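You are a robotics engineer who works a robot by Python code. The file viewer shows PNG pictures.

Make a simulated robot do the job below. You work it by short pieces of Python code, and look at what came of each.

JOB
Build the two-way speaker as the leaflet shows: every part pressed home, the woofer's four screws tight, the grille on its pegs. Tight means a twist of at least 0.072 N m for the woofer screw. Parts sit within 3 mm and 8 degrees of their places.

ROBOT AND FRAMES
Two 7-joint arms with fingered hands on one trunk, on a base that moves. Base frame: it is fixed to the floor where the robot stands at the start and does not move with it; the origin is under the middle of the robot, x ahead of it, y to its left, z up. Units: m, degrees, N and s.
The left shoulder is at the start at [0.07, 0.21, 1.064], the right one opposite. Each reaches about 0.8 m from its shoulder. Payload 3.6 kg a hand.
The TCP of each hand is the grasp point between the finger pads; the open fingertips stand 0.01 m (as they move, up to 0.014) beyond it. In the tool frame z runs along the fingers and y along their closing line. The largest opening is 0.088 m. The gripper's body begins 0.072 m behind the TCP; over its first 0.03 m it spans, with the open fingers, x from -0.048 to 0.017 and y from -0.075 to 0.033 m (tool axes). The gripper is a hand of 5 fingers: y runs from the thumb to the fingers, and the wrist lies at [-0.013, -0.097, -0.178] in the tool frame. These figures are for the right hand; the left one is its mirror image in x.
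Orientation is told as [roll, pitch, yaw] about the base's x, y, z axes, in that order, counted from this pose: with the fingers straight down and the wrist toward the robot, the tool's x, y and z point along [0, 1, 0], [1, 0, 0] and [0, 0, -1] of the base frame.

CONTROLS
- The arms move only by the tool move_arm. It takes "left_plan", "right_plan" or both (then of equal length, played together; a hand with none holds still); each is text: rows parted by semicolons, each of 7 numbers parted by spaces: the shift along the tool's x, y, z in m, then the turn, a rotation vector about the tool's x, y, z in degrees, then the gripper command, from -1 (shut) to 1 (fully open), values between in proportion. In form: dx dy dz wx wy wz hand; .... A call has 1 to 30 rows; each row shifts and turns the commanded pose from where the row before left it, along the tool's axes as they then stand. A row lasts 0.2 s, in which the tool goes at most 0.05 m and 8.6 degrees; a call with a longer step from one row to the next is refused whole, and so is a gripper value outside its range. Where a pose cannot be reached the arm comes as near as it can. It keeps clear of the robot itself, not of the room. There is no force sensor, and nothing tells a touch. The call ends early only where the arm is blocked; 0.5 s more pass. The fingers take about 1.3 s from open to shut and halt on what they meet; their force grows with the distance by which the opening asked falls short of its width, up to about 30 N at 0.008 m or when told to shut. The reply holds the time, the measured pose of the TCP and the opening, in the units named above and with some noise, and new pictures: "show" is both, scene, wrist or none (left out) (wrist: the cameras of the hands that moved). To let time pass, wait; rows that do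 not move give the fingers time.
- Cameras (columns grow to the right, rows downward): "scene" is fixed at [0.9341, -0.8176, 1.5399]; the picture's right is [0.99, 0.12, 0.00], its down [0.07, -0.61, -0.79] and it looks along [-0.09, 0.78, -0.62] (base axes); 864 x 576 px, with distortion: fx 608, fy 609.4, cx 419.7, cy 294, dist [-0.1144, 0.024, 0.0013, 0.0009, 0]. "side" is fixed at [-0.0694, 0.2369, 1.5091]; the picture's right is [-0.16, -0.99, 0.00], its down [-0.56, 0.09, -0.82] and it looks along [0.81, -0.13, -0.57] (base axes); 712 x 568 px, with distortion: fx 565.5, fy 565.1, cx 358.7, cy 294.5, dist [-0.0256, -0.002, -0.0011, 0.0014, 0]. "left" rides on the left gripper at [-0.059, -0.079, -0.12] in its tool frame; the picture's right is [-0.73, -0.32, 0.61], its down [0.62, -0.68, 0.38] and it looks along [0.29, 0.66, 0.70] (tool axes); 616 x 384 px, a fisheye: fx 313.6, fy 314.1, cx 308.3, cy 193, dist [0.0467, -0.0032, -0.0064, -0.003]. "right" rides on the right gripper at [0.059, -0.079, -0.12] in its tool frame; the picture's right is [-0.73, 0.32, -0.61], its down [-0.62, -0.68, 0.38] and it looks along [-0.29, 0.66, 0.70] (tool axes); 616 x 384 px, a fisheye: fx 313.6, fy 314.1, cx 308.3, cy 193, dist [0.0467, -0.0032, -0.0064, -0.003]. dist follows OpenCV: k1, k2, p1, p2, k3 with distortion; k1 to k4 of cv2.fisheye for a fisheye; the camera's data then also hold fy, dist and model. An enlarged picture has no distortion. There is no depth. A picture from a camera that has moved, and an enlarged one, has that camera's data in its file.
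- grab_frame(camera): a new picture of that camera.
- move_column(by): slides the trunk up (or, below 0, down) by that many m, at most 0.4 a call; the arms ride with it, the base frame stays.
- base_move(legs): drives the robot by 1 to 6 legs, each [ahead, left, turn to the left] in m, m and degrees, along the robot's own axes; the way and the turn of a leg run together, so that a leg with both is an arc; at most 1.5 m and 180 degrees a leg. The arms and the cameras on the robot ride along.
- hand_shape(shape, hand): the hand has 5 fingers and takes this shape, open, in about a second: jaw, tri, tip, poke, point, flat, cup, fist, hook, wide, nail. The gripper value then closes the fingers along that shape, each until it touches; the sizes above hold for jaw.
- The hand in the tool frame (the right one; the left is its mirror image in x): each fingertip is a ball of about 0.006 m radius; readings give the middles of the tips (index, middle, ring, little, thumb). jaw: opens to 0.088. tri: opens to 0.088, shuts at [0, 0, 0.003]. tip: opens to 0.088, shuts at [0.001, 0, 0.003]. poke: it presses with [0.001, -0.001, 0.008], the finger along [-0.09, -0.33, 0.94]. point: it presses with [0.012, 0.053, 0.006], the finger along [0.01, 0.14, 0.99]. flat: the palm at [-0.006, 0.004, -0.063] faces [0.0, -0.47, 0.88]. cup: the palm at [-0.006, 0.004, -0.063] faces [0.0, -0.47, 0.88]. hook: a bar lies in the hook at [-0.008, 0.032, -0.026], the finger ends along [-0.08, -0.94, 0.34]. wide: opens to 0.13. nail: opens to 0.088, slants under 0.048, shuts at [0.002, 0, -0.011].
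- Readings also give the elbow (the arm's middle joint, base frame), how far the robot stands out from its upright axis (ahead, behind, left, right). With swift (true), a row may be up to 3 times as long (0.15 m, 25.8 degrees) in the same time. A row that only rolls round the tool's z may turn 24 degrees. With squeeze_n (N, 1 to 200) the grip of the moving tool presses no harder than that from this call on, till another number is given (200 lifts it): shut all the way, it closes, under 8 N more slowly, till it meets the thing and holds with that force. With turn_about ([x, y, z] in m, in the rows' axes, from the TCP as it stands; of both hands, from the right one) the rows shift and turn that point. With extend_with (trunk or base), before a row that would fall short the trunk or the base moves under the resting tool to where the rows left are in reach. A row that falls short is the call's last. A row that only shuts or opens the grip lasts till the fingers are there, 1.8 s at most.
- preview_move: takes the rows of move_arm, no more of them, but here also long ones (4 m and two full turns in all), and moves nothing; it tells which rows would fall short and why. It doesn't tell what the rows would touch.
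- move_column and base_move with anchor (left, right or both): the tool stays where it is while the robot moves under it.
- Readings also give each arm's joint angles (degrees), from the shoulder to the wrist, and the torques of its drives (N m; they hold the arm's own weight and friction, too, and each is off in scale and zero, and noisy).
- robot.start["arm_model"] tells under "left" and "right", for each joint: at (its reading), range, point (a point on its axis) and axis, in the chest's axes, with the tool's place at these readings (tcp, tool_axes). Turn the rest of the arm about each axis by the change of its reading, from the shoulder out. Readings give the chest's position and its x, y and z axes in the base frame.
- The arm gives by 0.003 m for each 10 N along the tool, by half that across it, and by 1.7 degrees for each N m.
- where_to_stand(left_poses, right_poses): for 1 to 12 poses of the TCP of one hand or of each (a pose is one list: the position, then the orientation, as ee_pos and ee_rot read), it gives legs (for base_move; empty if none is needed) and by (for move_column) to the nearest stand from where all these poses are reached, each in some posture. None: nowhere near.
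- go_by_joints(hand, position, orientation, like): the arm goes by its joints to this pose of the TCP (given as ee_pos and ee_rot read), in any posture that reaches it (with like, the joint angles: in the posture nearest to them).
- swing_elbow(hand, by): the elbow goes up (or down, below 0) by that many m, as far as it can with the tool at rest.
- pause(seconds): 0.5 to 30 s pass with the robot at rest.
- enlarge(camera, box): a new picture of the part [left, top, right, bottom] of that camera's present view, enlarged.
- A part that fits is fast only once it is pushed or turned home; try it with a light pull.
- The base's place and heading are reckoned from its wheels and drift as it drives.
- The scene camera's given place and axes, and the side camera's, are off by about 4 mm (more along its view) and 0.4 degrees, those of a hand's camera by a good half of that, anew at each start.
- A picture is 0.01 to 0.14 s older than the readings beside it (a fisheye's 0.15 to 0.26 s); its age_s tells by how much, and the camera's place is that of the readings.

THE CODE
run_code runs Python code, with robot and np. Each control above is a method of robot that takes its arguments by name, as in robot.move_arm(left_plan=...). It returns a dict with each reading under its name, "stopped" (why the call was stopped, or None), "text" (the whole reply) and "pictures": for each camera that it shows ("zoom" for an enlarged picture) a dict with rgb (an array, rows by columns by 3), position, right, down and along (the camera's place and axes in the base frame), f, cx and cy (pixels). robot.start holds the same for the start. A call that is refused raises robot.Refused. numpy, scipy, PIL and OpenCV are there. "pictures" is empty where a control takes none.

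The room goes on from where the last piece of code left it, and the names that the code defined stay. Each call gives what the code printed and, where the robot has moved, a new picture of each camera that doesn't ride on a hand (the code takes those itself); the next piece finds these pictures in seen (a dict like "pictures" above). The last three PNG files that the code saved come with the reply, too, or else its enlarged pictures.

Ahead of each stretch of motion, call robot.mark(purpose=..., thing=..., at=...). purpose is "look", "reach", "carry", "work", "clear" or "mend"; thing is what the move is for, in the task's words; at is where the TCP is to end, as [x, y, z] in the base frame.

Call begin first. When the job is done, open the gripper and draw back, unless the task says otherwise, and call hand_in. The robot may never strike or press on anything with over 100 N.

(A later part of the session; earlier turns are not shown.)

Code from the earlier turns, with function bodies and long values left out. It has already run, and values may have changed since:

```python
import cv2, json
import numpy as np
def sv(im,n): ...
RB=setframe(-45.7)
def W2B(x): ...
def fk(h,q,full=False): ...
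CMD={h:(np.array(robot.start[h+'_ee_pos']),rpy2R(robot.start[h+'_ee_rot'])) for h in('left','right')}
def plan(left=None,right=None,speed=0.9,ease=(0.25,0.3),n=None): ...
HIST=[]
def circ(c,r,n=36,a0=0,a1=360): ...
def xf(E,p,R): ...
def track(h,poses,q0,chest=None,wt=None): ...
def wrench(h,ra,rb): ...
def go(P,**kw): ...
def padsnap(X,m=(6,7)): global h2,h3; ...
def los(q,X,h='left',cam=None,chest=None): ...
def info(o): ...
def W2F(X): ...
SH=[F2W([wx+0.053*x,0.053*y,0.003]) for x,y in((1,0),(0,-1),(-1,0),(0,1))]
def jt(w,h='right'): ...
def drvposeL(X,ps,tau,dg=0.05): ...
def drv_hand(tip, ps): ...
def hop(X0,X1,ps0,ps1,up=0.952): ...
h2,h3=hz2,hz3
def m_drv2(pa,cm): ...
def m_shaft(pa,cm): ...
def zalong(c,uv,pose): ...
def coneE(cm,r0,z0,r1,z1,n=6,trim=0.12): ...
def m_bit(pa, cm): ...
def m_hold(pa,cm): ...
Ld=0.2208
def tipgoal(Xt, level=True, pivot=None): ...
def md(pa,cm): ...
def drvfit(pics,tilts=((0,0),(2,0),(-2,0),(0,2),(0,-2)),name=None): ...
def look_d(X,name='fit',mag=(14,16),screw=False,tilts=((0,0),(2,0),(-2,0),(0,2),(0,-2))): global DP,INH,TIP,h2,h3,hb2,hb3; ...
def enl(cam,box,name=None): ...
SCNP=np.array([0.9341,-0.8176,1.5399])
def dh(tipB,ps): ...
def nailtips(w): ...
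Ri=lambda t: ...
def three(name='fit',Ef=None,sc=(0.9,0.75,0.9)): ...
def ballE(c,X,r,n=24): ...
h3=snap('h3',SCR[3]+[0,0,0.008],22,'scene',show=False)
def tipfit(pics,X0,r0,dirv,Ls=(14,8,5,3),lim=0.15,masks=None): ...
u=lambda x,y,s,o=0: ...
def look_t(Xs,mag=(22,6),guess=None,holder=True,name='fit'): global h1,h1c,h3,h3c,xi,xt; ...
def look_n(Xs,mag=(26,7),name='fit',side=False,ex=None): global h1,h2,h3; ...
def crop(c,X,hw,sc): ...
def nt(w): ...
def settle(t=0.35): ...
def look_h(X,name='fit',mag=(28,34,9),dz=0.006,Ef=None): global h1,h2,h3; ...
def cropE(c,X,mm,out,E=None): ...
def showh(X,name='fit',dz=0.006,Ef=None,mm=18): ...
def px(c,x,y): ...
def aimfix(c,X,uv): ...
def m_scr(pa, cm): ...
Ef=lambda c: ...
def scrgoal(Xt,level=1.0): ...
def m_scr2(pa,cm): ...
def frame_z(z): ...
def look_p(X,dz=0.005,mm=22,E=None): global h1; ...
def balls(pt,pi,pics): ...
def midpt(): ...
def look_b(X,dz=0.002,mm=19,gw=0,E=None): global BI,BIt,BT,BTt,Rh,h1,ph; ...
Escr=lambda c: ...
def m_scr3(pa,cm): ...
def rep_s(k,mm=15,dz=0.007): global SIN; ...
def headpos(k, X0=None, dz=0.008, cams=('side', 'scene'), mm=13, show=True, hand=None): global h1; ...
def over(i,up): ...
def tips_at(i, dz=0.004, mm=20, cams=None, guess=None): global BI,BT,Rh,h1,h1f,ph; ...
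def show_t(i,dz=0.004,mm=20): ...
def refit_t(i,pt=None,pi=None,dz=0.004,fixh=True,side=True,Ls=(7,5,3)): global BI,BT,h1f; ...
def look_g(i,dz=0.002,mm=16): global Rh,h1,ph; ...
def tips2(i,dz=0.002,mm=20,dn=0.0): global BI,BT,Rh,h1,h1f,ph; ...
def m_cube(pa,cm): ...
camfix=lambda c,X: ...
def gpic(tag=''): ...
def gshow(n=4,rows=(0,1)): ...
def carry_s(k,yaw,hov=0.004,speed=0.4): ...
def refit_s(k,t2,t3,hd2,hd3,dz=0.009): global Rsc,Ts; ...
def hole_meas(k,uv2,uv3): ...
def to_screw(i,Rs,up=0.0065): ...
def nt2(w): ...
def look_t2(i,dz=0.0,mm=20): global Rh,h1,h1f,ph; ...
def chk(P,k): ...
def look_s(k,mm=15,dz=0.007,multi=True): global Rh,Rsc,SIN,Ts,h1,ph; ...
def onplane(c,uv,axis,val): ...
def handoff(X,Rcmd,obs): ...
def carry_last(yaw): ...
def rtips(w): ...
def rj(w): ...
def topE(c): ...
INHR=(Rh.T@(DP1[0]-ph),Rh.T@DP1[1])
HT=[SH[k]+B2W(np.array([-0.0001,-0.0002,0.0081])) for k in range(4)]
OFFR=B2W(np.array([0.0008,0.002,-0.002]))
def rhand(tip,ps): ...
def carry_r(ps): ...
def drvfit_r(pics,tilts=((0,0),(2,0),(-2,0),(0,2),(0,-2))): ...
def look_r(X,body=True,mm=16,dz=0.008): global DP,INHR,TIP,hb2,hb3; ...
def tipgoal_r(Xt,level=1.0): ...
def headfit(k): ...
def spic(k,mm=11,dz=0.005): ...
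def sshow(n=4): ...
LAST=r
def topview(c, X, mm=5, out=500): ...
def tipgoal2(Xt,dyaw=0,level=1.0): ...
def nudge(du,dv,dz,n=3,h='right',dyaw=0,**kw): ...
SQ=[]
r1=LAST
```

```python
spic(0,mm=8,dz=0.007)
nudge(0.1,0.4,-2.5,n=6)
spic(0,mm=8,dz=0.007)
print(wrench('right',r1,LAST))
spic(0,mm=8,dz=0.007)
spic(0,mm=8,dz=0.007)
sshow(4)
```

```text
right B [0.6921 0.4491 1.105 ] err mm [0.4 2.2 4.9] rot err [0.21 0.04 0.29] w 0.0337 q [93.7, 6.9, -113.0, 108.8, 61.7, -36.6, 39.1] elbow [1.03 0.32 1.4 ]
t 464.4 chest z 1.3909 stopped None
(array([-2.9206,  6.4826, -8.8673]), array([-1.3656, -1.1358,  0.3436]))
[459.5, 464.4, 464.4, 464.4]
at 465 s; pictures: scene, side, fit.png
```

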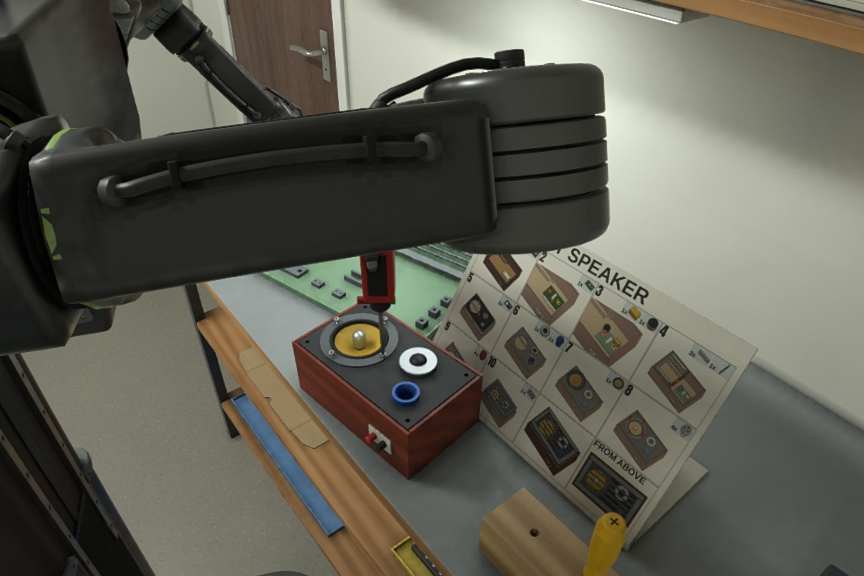

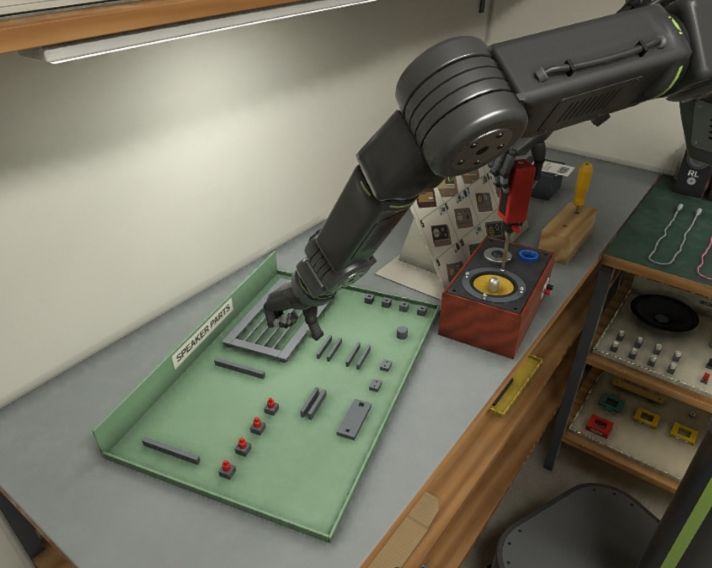

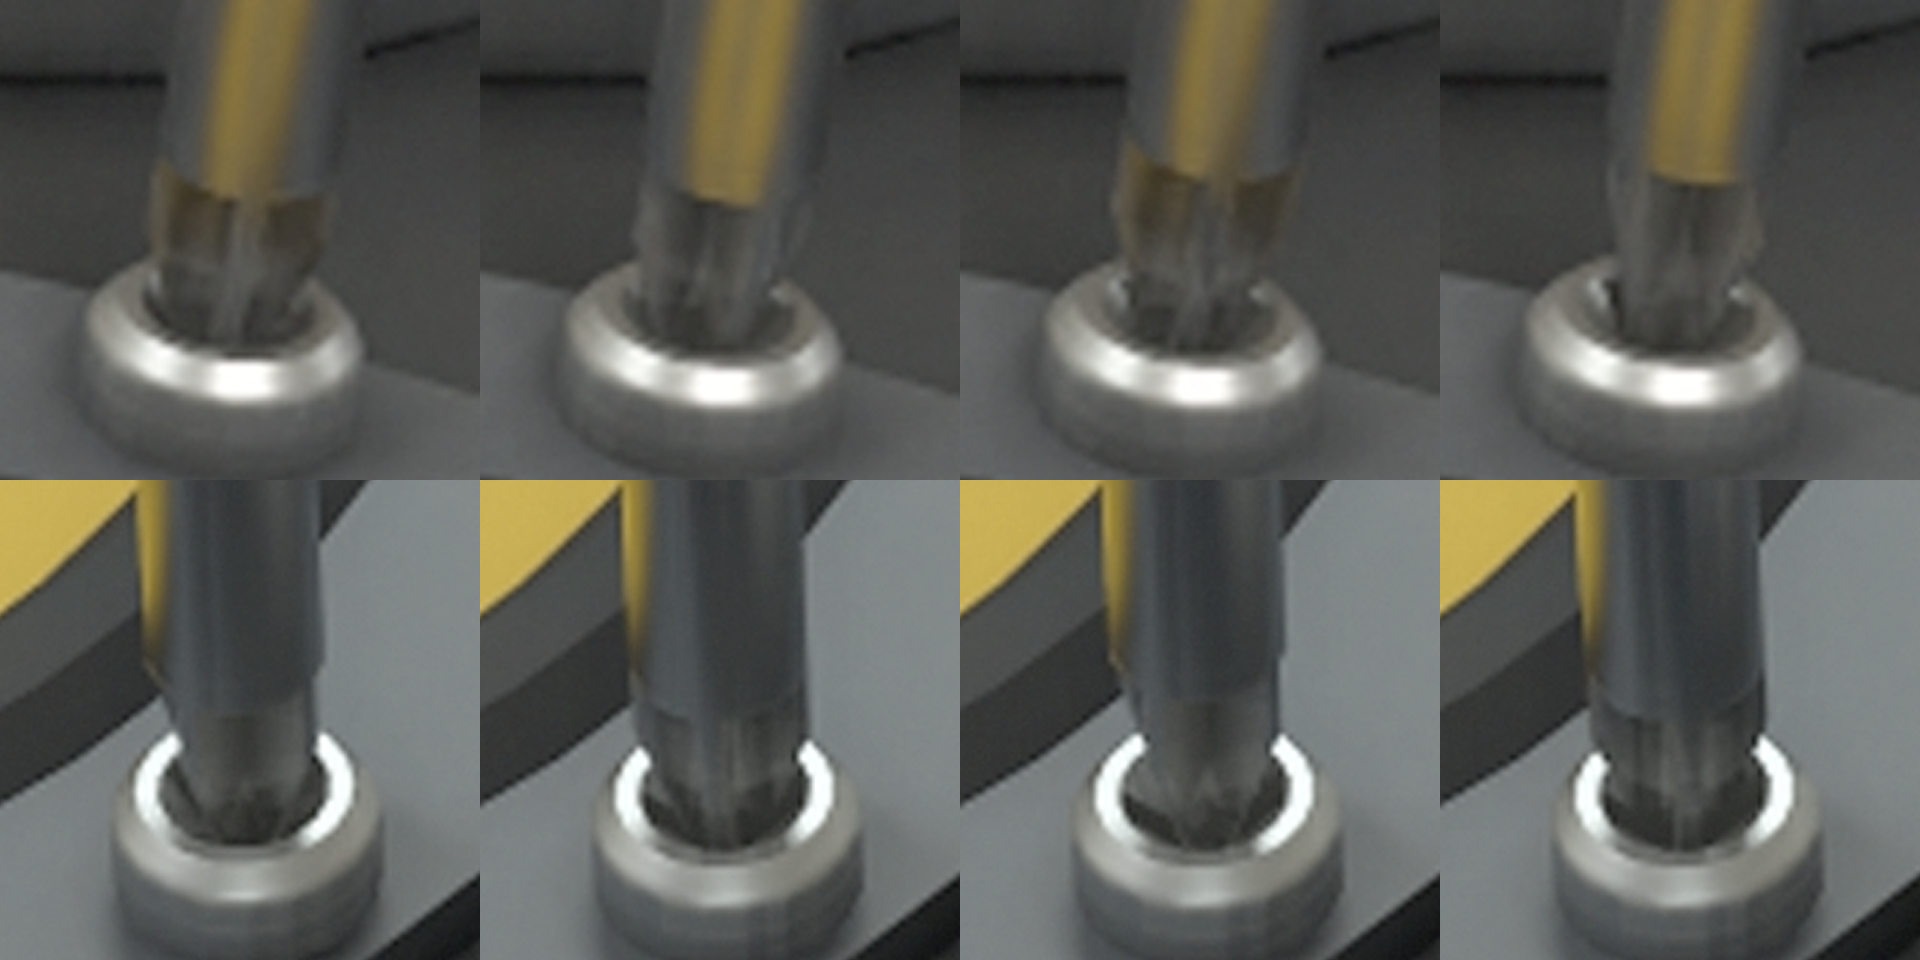

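```python
spic(0,mm=8,dz=0.006)
nudge(0,0,-3.2,n=2)
rr=[LAST]
for i in range(5): spic(0,mm=8,dz=0.006)
print(wrench('right',r1,LAST))
rr.append(robot.grab_frame(camera='side'))
print(rr[-1].keys())
nudge(0,0,7.2,n=2)
spic(0,mm=8,dz=0.006);spic(0,mm=8,dz=0.006)
sv(np.vstack([np.hstack([g[k] for g in SQ[-8:-4]]) for k in(0,1)]),'a.png')
sshow(4)
```

```text
right B [0.6924 0.4482 1.1034] err mm [0.7 1.3 6.5] rot err [ 0.19 -0.04  0.16] w 0.0341 q [93.4, 6.8, -113.1, 108.6, 61.3, -36.7, 39.3] elbow [1.03 0.32 1.4 ]
t 467.5 chest z 1.391 stopped None
(array([ -0.6577,   3.4583, -13.2951]), array([-0.6387, -0.1504,  0.1687]))
dict_keys(['stopped', 'text', 'taken', 'pictures'])
right B [0.6933 0.4492 1.1044] err mm [1.7 2.3 0.3] rot err [ 0.01 -0.03 -0.04] w 0.0337 q [93.6, 7.1, -112.9, 109.0, 61.6, -37.0, 39.4] elbow [1.03 0.32 1.4 ]
t 469.1 chest z 1.3895 stopped None
[467.5, 467.5, 469.1, 469.1]
at 469 s; pictures: scene, side, a.png, fit.png
```

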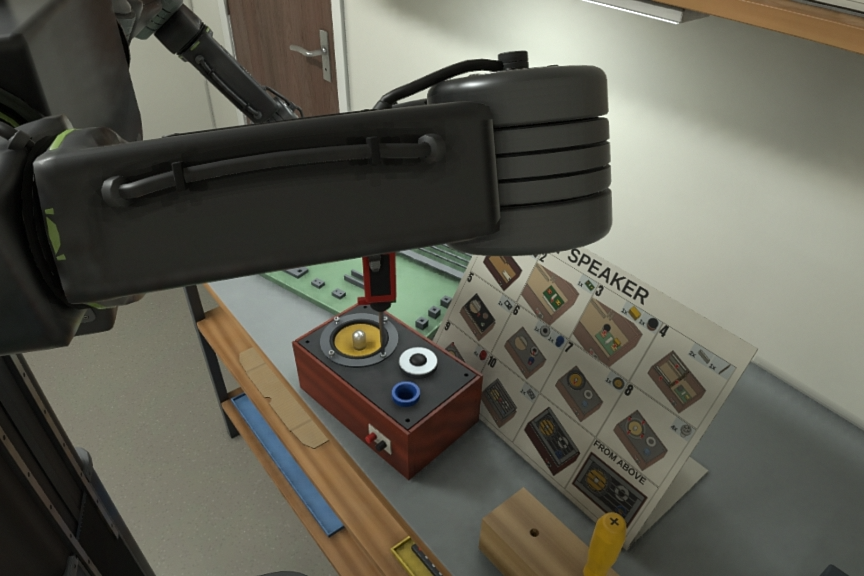

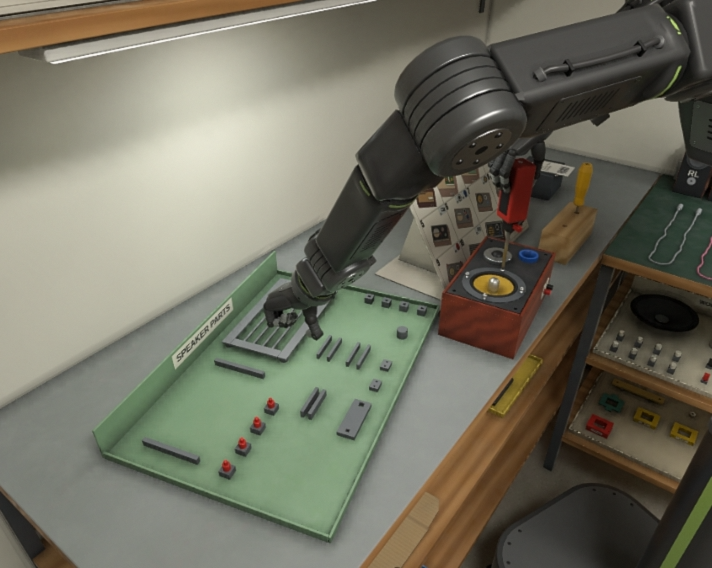

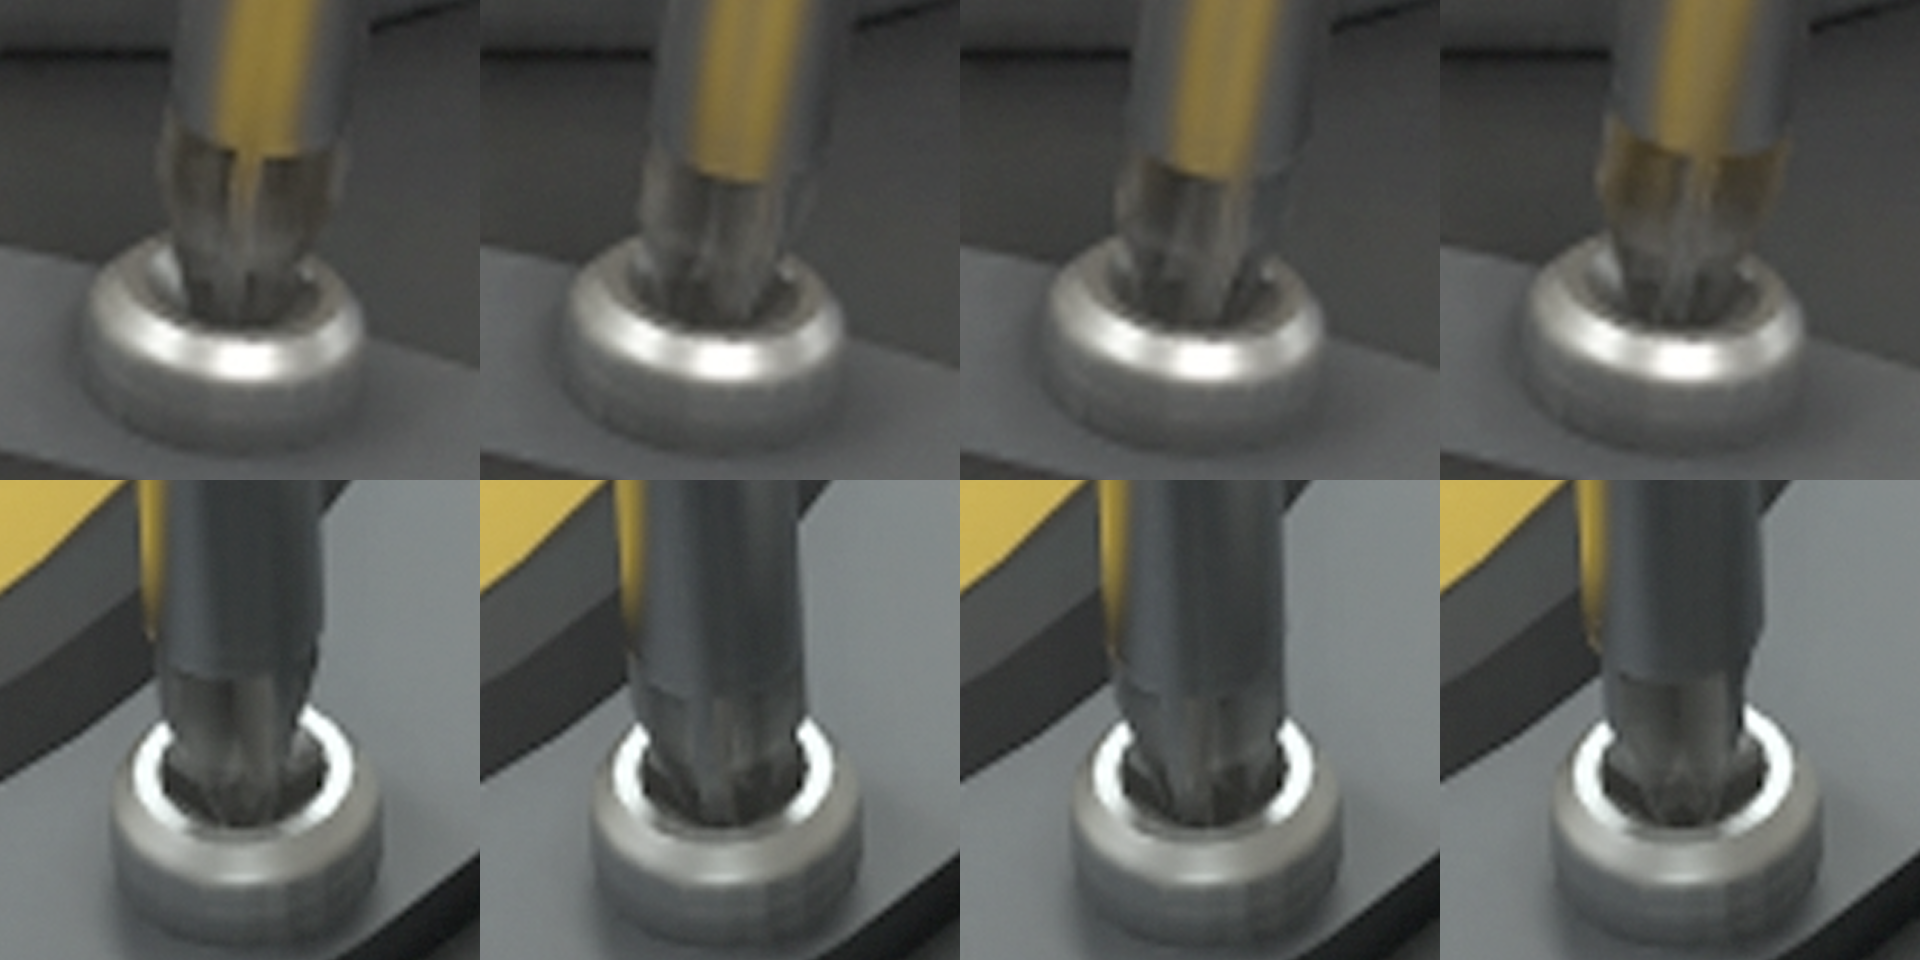

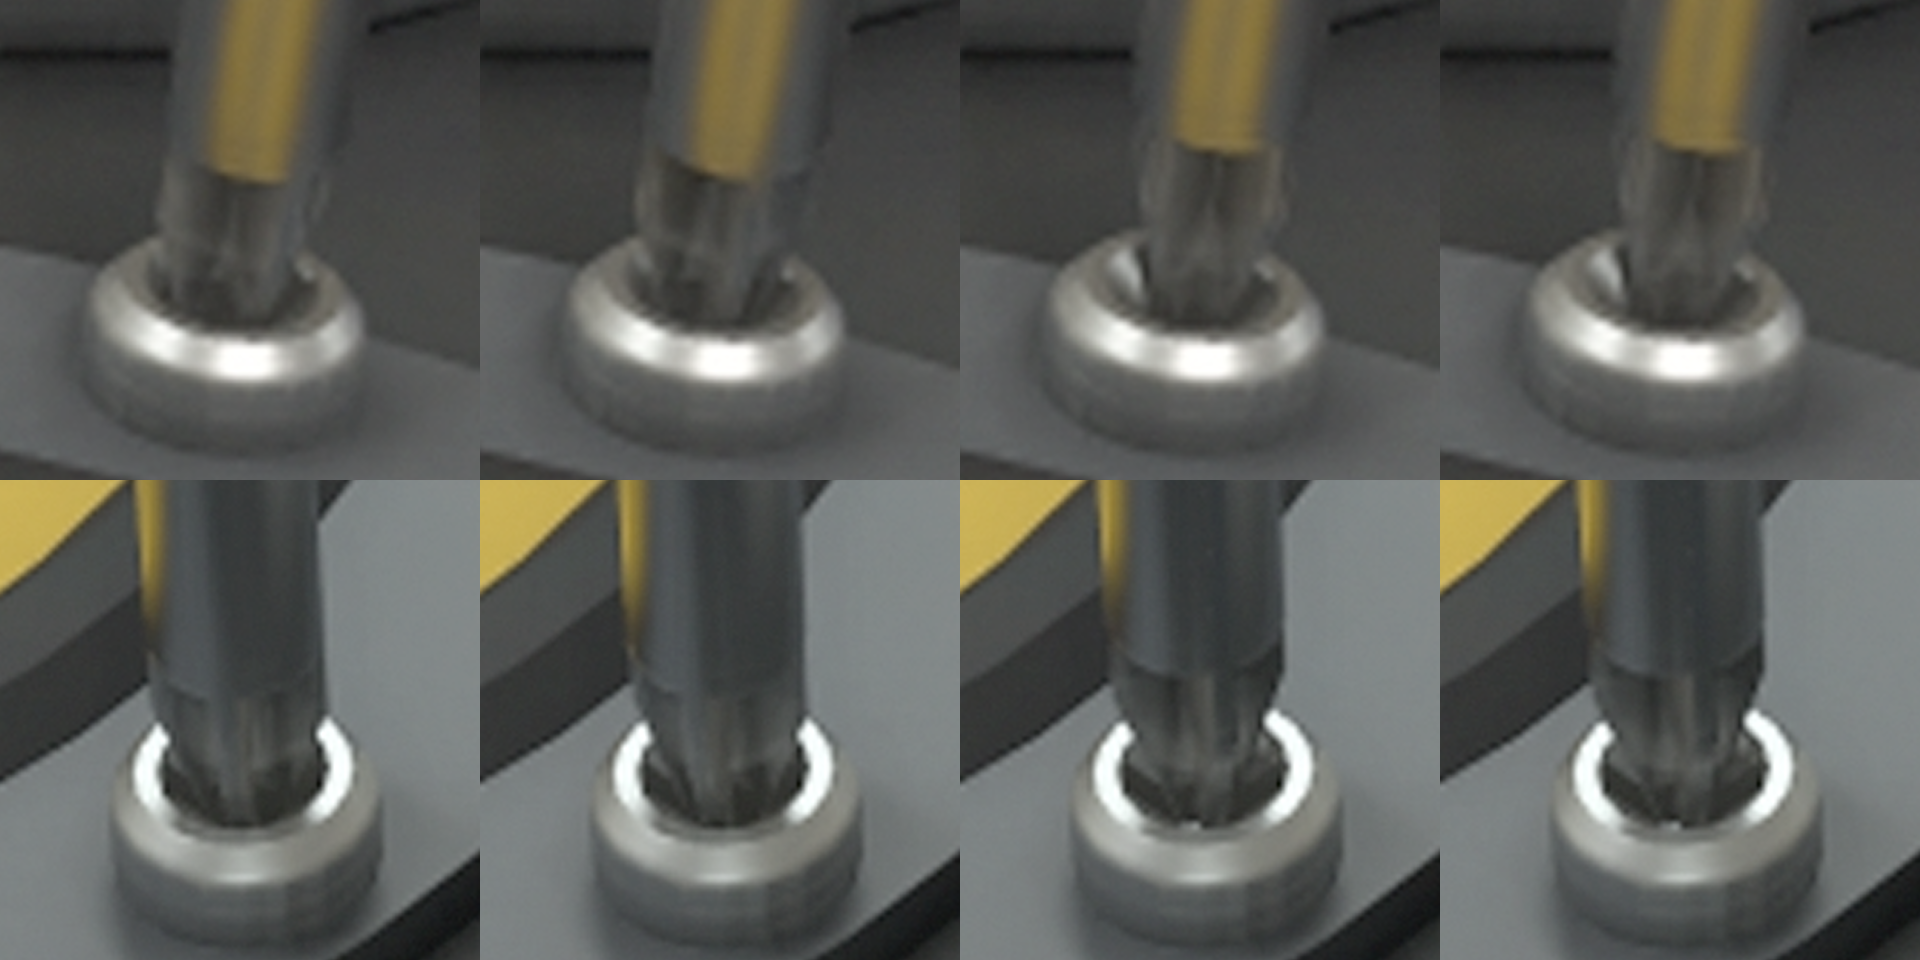

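```python
for r in HIST[-12:]:
    print(r['time_s'],np.round(r['right_joint angles'],1).tolist(),np.round(r['right_joint torques'],2).tolist(),r['right_width'],np.round(r['right_ee_rot'],2).tolist())
padsnap(SH[0]+[0,0,0.006],(28,34))
HT[0]=HT[0]-[0,0,0.002];HT[0]=headfit(0)
look_r(HT[0],mm=10,dz=0.003)
```

```text
447.2 [99.3, 5.7, -116.3, 105.1, 89.2, -27.5, 4.2] [13.6, 1.24, 7.31, -0.49, 0.0, 0.81, -0.04] 0.0328 [-0.7, 1.3, 115.9]
448.7 [98.8, 5.4, -116.6, 104.9, 88.0, -27.1, 5.0] [10.8, 0.17, 4.24, -0.4, -0.05, -0.13, 0.01] 0.0328 [-0.9, 1.1, 115.9]
453.5 [99.2, 5.6, -116.1, 105.1, 88.7, -27.7, 4.6] [13.94, 1.23, 7.43, -0.46, 0.06, 0.72, -0.02] 0.0327 [-0.9, 1.4, 115.9]
455.1 [94.9, 7.1, -112.3, 110.0, 62.2, -37.4, 40.2] [12.76, 0.62, 7.67, -0.36, -0.28, 0.6, -0.05] 0.0327 [-0.7, 1.2, 98.9]
456.1 [94.6, 7.0, -112.5, 109.7, 62.1, -37.2, 40.0] [13.16, -0.16, 7.59, -0.6, -0.26, 0.65, -0.04] 0.0327 [-0.6, 1.2, 99.0]
456.8 [94.5, 7.1, -112.6, 109.6, 62.1, -37.0, 39.8] [13.17, 0.33, 7.33, -0.04, -0.26, 0.65, -0.05] 0.0327 [-0.6, 1.2, 99.0]
457.7 [94.2, 7.1, -112.7, 109.4, 61.8, -37.0, 39.8] [12.37, 0.46, 7.26, 0.47, -0.24, 0.49, -0.02] 0.0324 [-0.7, 1.1, 99.0]
458.4 [94.2, 7.0, -112.7, 109.3, 61.8, -37.0, 39.8] [11.96, 0.44, 6.39, 0.46, -0.24, 0.24, -0.02] 0.0324 [-0.7, 1.1, 99.0]
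459.5 [93.9, 7.0, -112.8, 109.2, 61.5, -37.0, 39.8] [9.87, -0.44, 3.49, -0.47, 0.0, -0.3, -0.03] 0.0324 [-0.8, 1.1, 99.0]
464.4 [93.7, 6.9, -113.0, 108.8, 61.7, -36.6, 39.1] [10.76, -0.1, 3.47, -1.15, 0.1, -0.38, 0.21] 0.0337 [-0.8, 1.1, 99.4]
467.5 [93.4, 6.8, -113.1, 108.6, 61.3, -36.7, 39.3] [8.94, 0.41, 2.24, -0.55, 0.16, -0.46, 0.07] 0.0341 [-0.8, 1.2, 99.2]
469.1 [93.6, 7.1, -112.9, 109.0, 61.6, -37.0, 39.4] [12.84, -0.07, 7.81, 0.12, -0.35, 0.57, 0.04] 0.0337 [-0.7, 1.3, 99.0]
head 0 - hole [ 0.15 -0.07  4.05]
sc [0.83, 0.82, 0.79, 0.68, 0.62] tip-target mm [-0.18  0.13 -2.96] (zoom corr [ 0.4  -0.01  0.  ] sc 0.68) lean deg [0.2 0.2] yaw -31.7 top in tool [ -5.4  -1.5 -39.9]
at 469 s; pictures: body.png, fit.png
```

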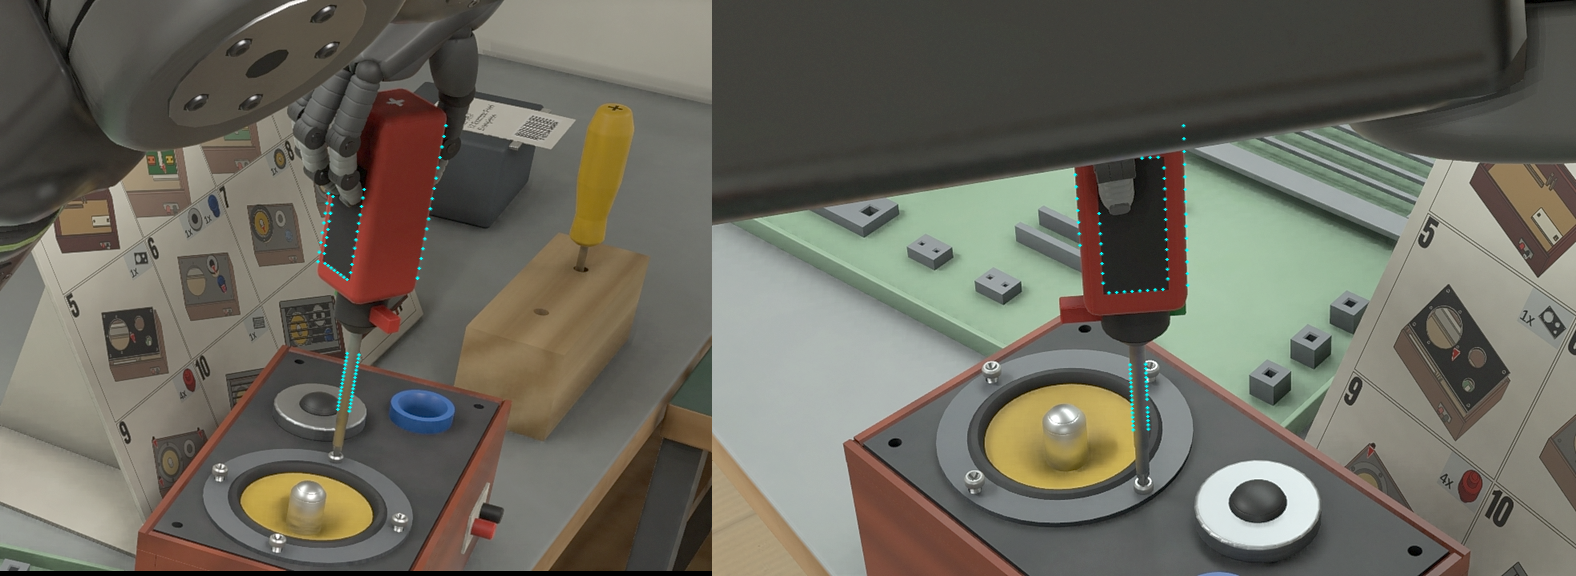

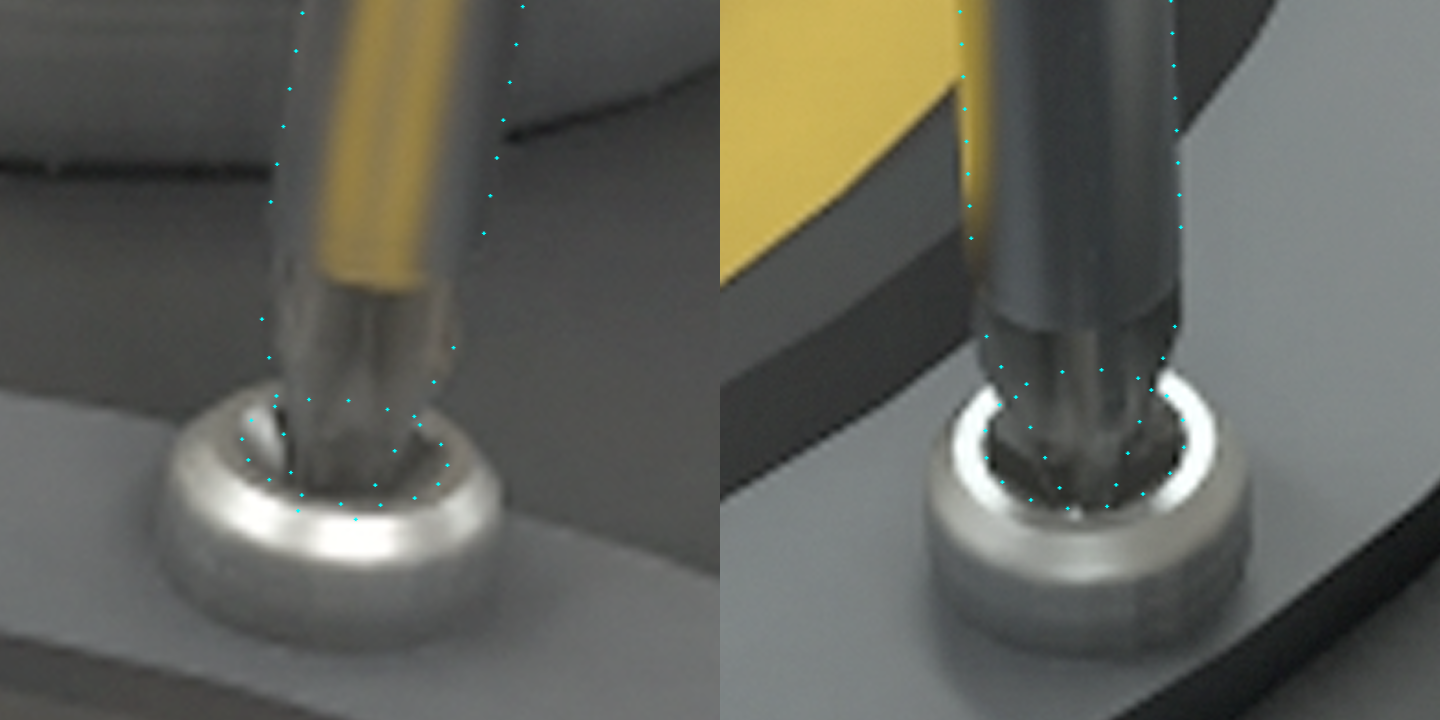

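```python
print(len(SQ),[g[2] for g in SQ])
def cc(i,k,dy):
    im=SQ[i][k];y0=215+dy;return cv2.resize(im[y0:y0+150,140:340],(480,360),interpolation=cv2.INTER_CUBIC)
idx=[(8,26),(9,26),(10,26),(11,26),(12,0),(15,0),(17,0),(19,0)]
A=[np.hstack([cc(i,k,int(dy*(1 if k==0 else 0.84))) for i,dy in idx[j:j+4]]) for k in(0,1) for j in(0,4)]
sv(np.clip(255*(np.vstack(A)/255.)**0.75,0,255).astype(np.uint8),'a.png')
```

```text
20 [457.7, 457.7, 457.7, 458.4, 458.4, 459.5, 459.5, 459.5, 459.5, 464.4, 464.4, 464.4, 464.4, 467.5, 467.5, 467.5, 467.5, 467.5, 469.1, 469.1]
at 469 s; pictures: a.png
```

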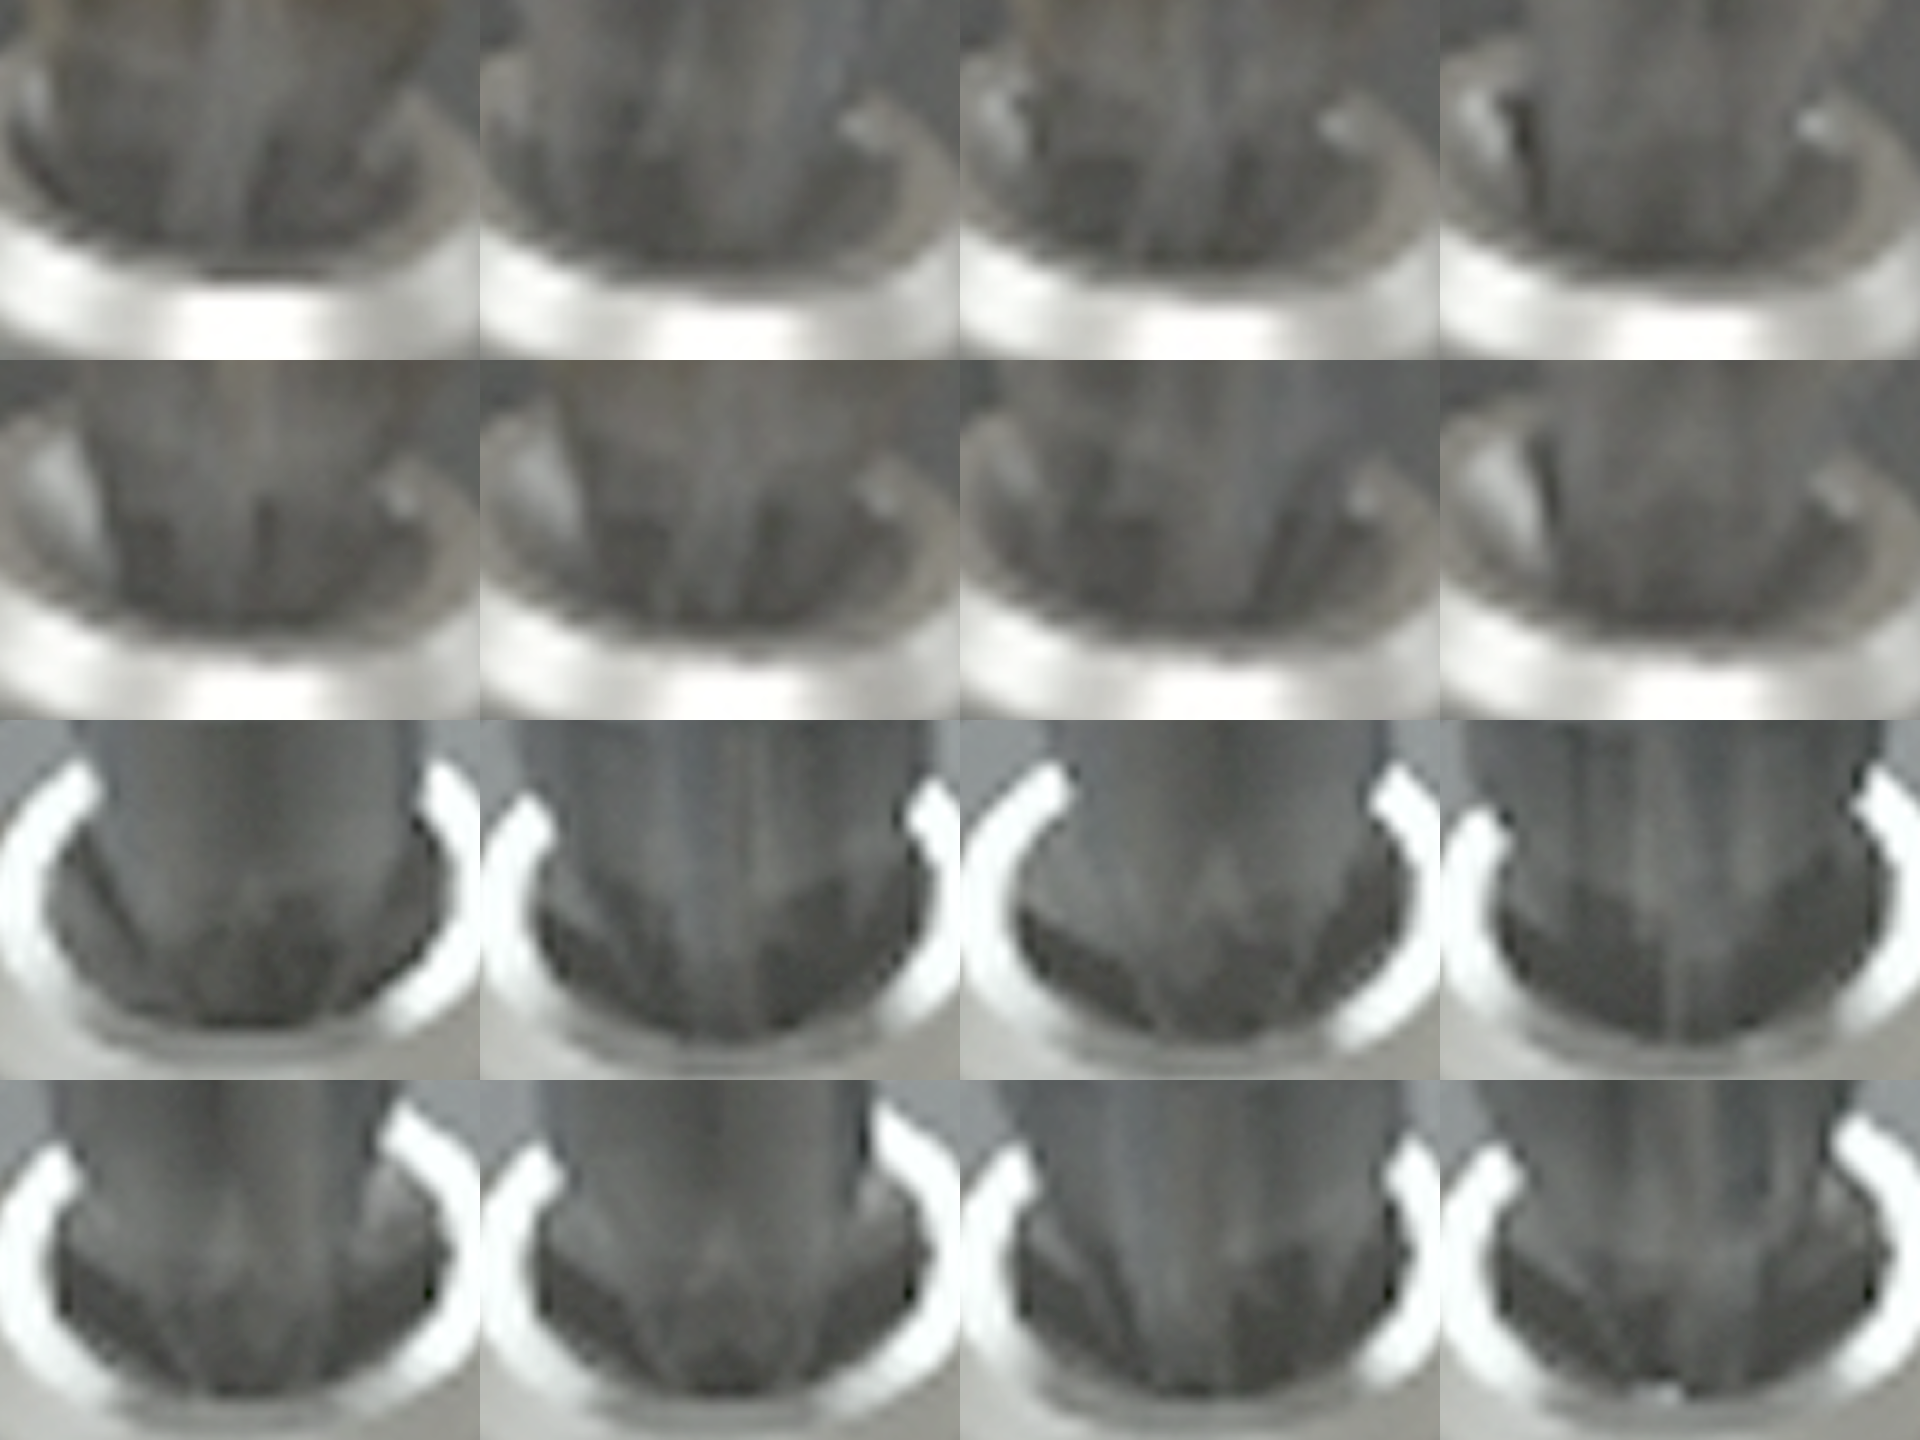

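```python
def tipwrench(rb,base,tip):
    q=rb['right_joint angles'];p,R,pts,axs=fk('right',q,True);A=np.array(rb['chest axes']).T;c0=np.array(rb['chest position'])
    pts=pts@A.T+c0;axs=axs@A.T
    J=np.vstack([np.cross(axs,tip-pts).T,axs[:,2][None]]).T   # 7x4 : F(3) at the tip, Mz
    dt=np.array(rb['right_joint torques'])-base;sg=np.array([0.6,0.5,0.4,0.5,0.05,0.05,0.03])
    Jw=J/sg[:,None];w=np.linalg.lstsq(Jw,dt/sg,rcond=None)[0];C=np.linalg.inv(Jw.T@Jw)
    return np.round(W2B(w[:3]),2),round(w[3],3),np.round(np.sqrt(np.diag(C)),3),np.round((J@w-dt)/sg,1)
base=np.mean([r['right_joint torques'] for r in HIST[-9:-6]],0)
for r in HIST[-9:]: print(r['time_s'],*tipwrench(r,base,HT[0]))
```

```text
455.1 [0.12 0.02 0.2 ] -0.013 [0.142 0.401 1.262 0.046] [ 0.6 -0.6 -0.3 -0.  -0.  -0.   0. ]
456.1 [-0.05  0.    0.02] -0.003 [0.144 0.403 1.263 0.047] [-0.2  0.8 -0.1  0.5 -0.1  0.1  0. ]
456.8 [-0.06 -0.02 -0.21] 0.016 [0.146 0.405 1.264 0.047] [-0.4 -0.2  0.4 -0.5  0.1 -0.1 -0.1]
457.7 [ 0.17 -0.04 -0.82] -0.042 [0.147 0.408 1.264 0.046] [ 0.7 -0.2 -0.3 -1.7  0.4  0.2 -0.2]
458.4 [ 0.36  0.23 -2.97] -0.102 [0.146 0.407 1.264 0.046] [ 0.6  0.1 -0.3 -2.1  0.5  0.2 -0.2]
459.5 [  0.2    0.41 -11.04] -0.13 [0.147 0.409 1.265 0.046] [ 0.2  1.5 -0.4 -0.4  0.2  0.3 -0.1]
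464.4 [  0.29   0.35 -10.18] -0.43 [0.15  0.411 1.265 0.047] [-0.9  1.5  0.3  0.4 -0.   0.1 -0.1]
467.5 [ -0.04   0.36 -14.09] -0.24 [0.15  0.413 1.267 0.046] [ 0.1 -0.3  0.  -0.4  0.1 -0.  -0. ]
469.1 [-0.07  0.41 -0.09] -0.145 [0.15  0.415 1.266 0.046] [ 0.5  1.1 -0.5 -1.5  0.5  0.3 -0.2]
at 469 s; pictures: none, as the robot has not moved
```

```python
ims=[];TV=[]
for k in(2,1,3):
    padsnap(SH[k]+[0,0,0.007],(28,34));HT[k]=headfit(k)
    ims.append(np.vstack([cropE(c,SH[k]+[0,0,0.006],8,480,xf(circ((0,0,0),0.0028,16),HT[k],RB)) for c in(h2,h3)]))
sv(np.hstack(ims),'a.png')
for ps in(-10,-20,-32):
  for k in(2,1,3):
    w=[rhand(HT[0]+[0,0,0.025],(ps-32)/2),rhand(HT[k]+[0,0,0.022],ps),rhand(HT[k]+[0,0,0.003],ps)]
    P=plan(right=w);o=track('right',[(a,b) for a,b,_ in P['right']],LAST['right_joint angles'])
    print(ps,k,info(o),'los scene',los(o[-1][0],HT[k],'right',SCNP),los(o[-1][0],HT[k]+[0,0,0.08],'right',SCNP))
```

```text
head 2 - hole [ 0.08 -0.05  7.94]
head 1 - hole [ 0.2  -0.09  7.97]
head 3 - hole [0.16 0.07 8.08]
-10 2 n6 [95, -10, -111, 95, 87, -33, 8] err0.2 q6[-35,-32] dq15 q4max109 los scene 56 33
-10 1 n5 [97, 2, -113, 113, 74, -31, 20] err0.2 q6[-34,-31] dq15 q4max114 los scene 52 31
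-10 3 n5 [90, -5, -107, 85, 100, -37, -15] err0.2 q6[-39,-32] dq18 q4max109 los scene 42 18
-20 2 n5 [95, -10, -111, 98, 73, -35, 30] err0.2 q6[-36,-34] dq6 q4max110 los scene 57 34
-20 1 n4 [95, 2, -112, 116, 61, -38, 39] err0.1 q6[-38,-35] dq7 q4max116 los scene 46 24
-20 3 n4 [93, -5, -110, 89, 89, -34, 6] err0.0 q6[-35,-33] dq13 q4max110 los scene 50 27
-32 2 n5 [92, -10, -109, 101, 60, -44, 49] err0.2 q6[-45,-38] dq6 q4max110 los scene 52 28
-32 1 n4 [92, 2, -110, 118, 51, -48, 56] err0.2 q6[-48,-38] dq8 q4max119 los scene 41 19
-32 3 n4 [94, -5, -110, 93, 73, -37, 32] err0.2 q6[-38,-37] dq9 q4max111 los scene 52 29
at 469 s; pictures: a.png
```

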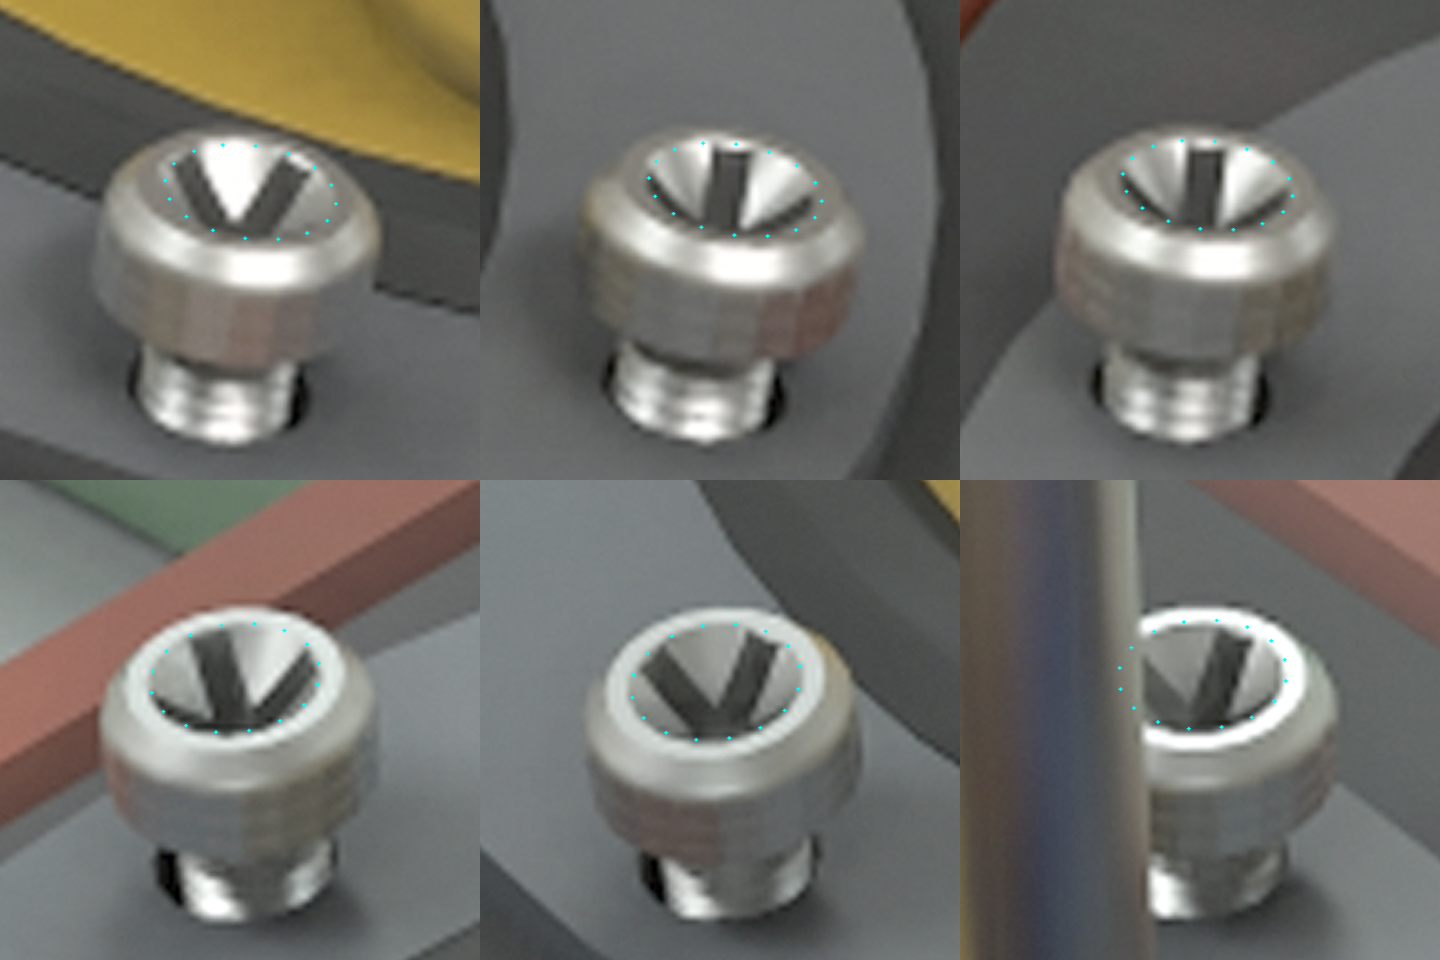

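```python
PS=-15
pc,Rc=CMD['right']
w=[(pc+[0,0,0.012],Rc),rhand(HT[0]*0.75+HT[2]*0.25+[0,0,0.026],-27),rhand(HT[0]*0.25+HT[2]*0.75+[0,0,0.024],-18),rhand(HT[2]+[0,0,0.012],PS),rhand(HT[2]+[0,0,0.003],PS)]
P=plan(right=w,n=10)
for p,R,_ in P['right']:
    t=p+OFFR+R@INHR[0]-(R@INHR[1])[:,2]*Ld;print(np.round(W2F(t)*1000,1))
robot.mark(purpose='carry',thing='driver to the second woofer screw',at=[float(x) for x in w[-1][0]])
go(P,squeeze_n=24)
look_r(HT[2],mm=10,dz=0.003)
```

```text
[-3.  -0.2  7.1]
[-5.6 -0.2 20.6]
[-18.8  -0.1  31.4]
[-35.3  -0.1  34. ]
[-51.9  -0.1  34. ]
[-69.2  -0.1  34. ]
[-86.8  -0.1  33.5]
[-102.8   -0.1   28.5]
[-107.9   -0.1   18.4]
[-107.9   -0.1   13.9]
right B [0.5892 0.4344 1.1167] err mm [1.2 2.1 0.5] rot err [-0.03  0.18 -0.11] w 0.0286 q [83.0, -6.5, -100.7, 97.2, 72.1, -46.1, 14.6] elbow [0.96 0.34 1.35]
t 471.7 chest z 1.3906 stopped None
sc [0.61, 0.52, 0.52, 0.42, 0.31] tip-target mm [2.56 4.68 6.45] (zoom corr [ 0.11 -0.09  0.  ] sc 0.72) lean deg [-0.75 -0.99] yaw -10.5 top in tool [ -5.8  -0.5 -40.8]
at 472 s; pictures: scene, side, body.png, fit.png
```

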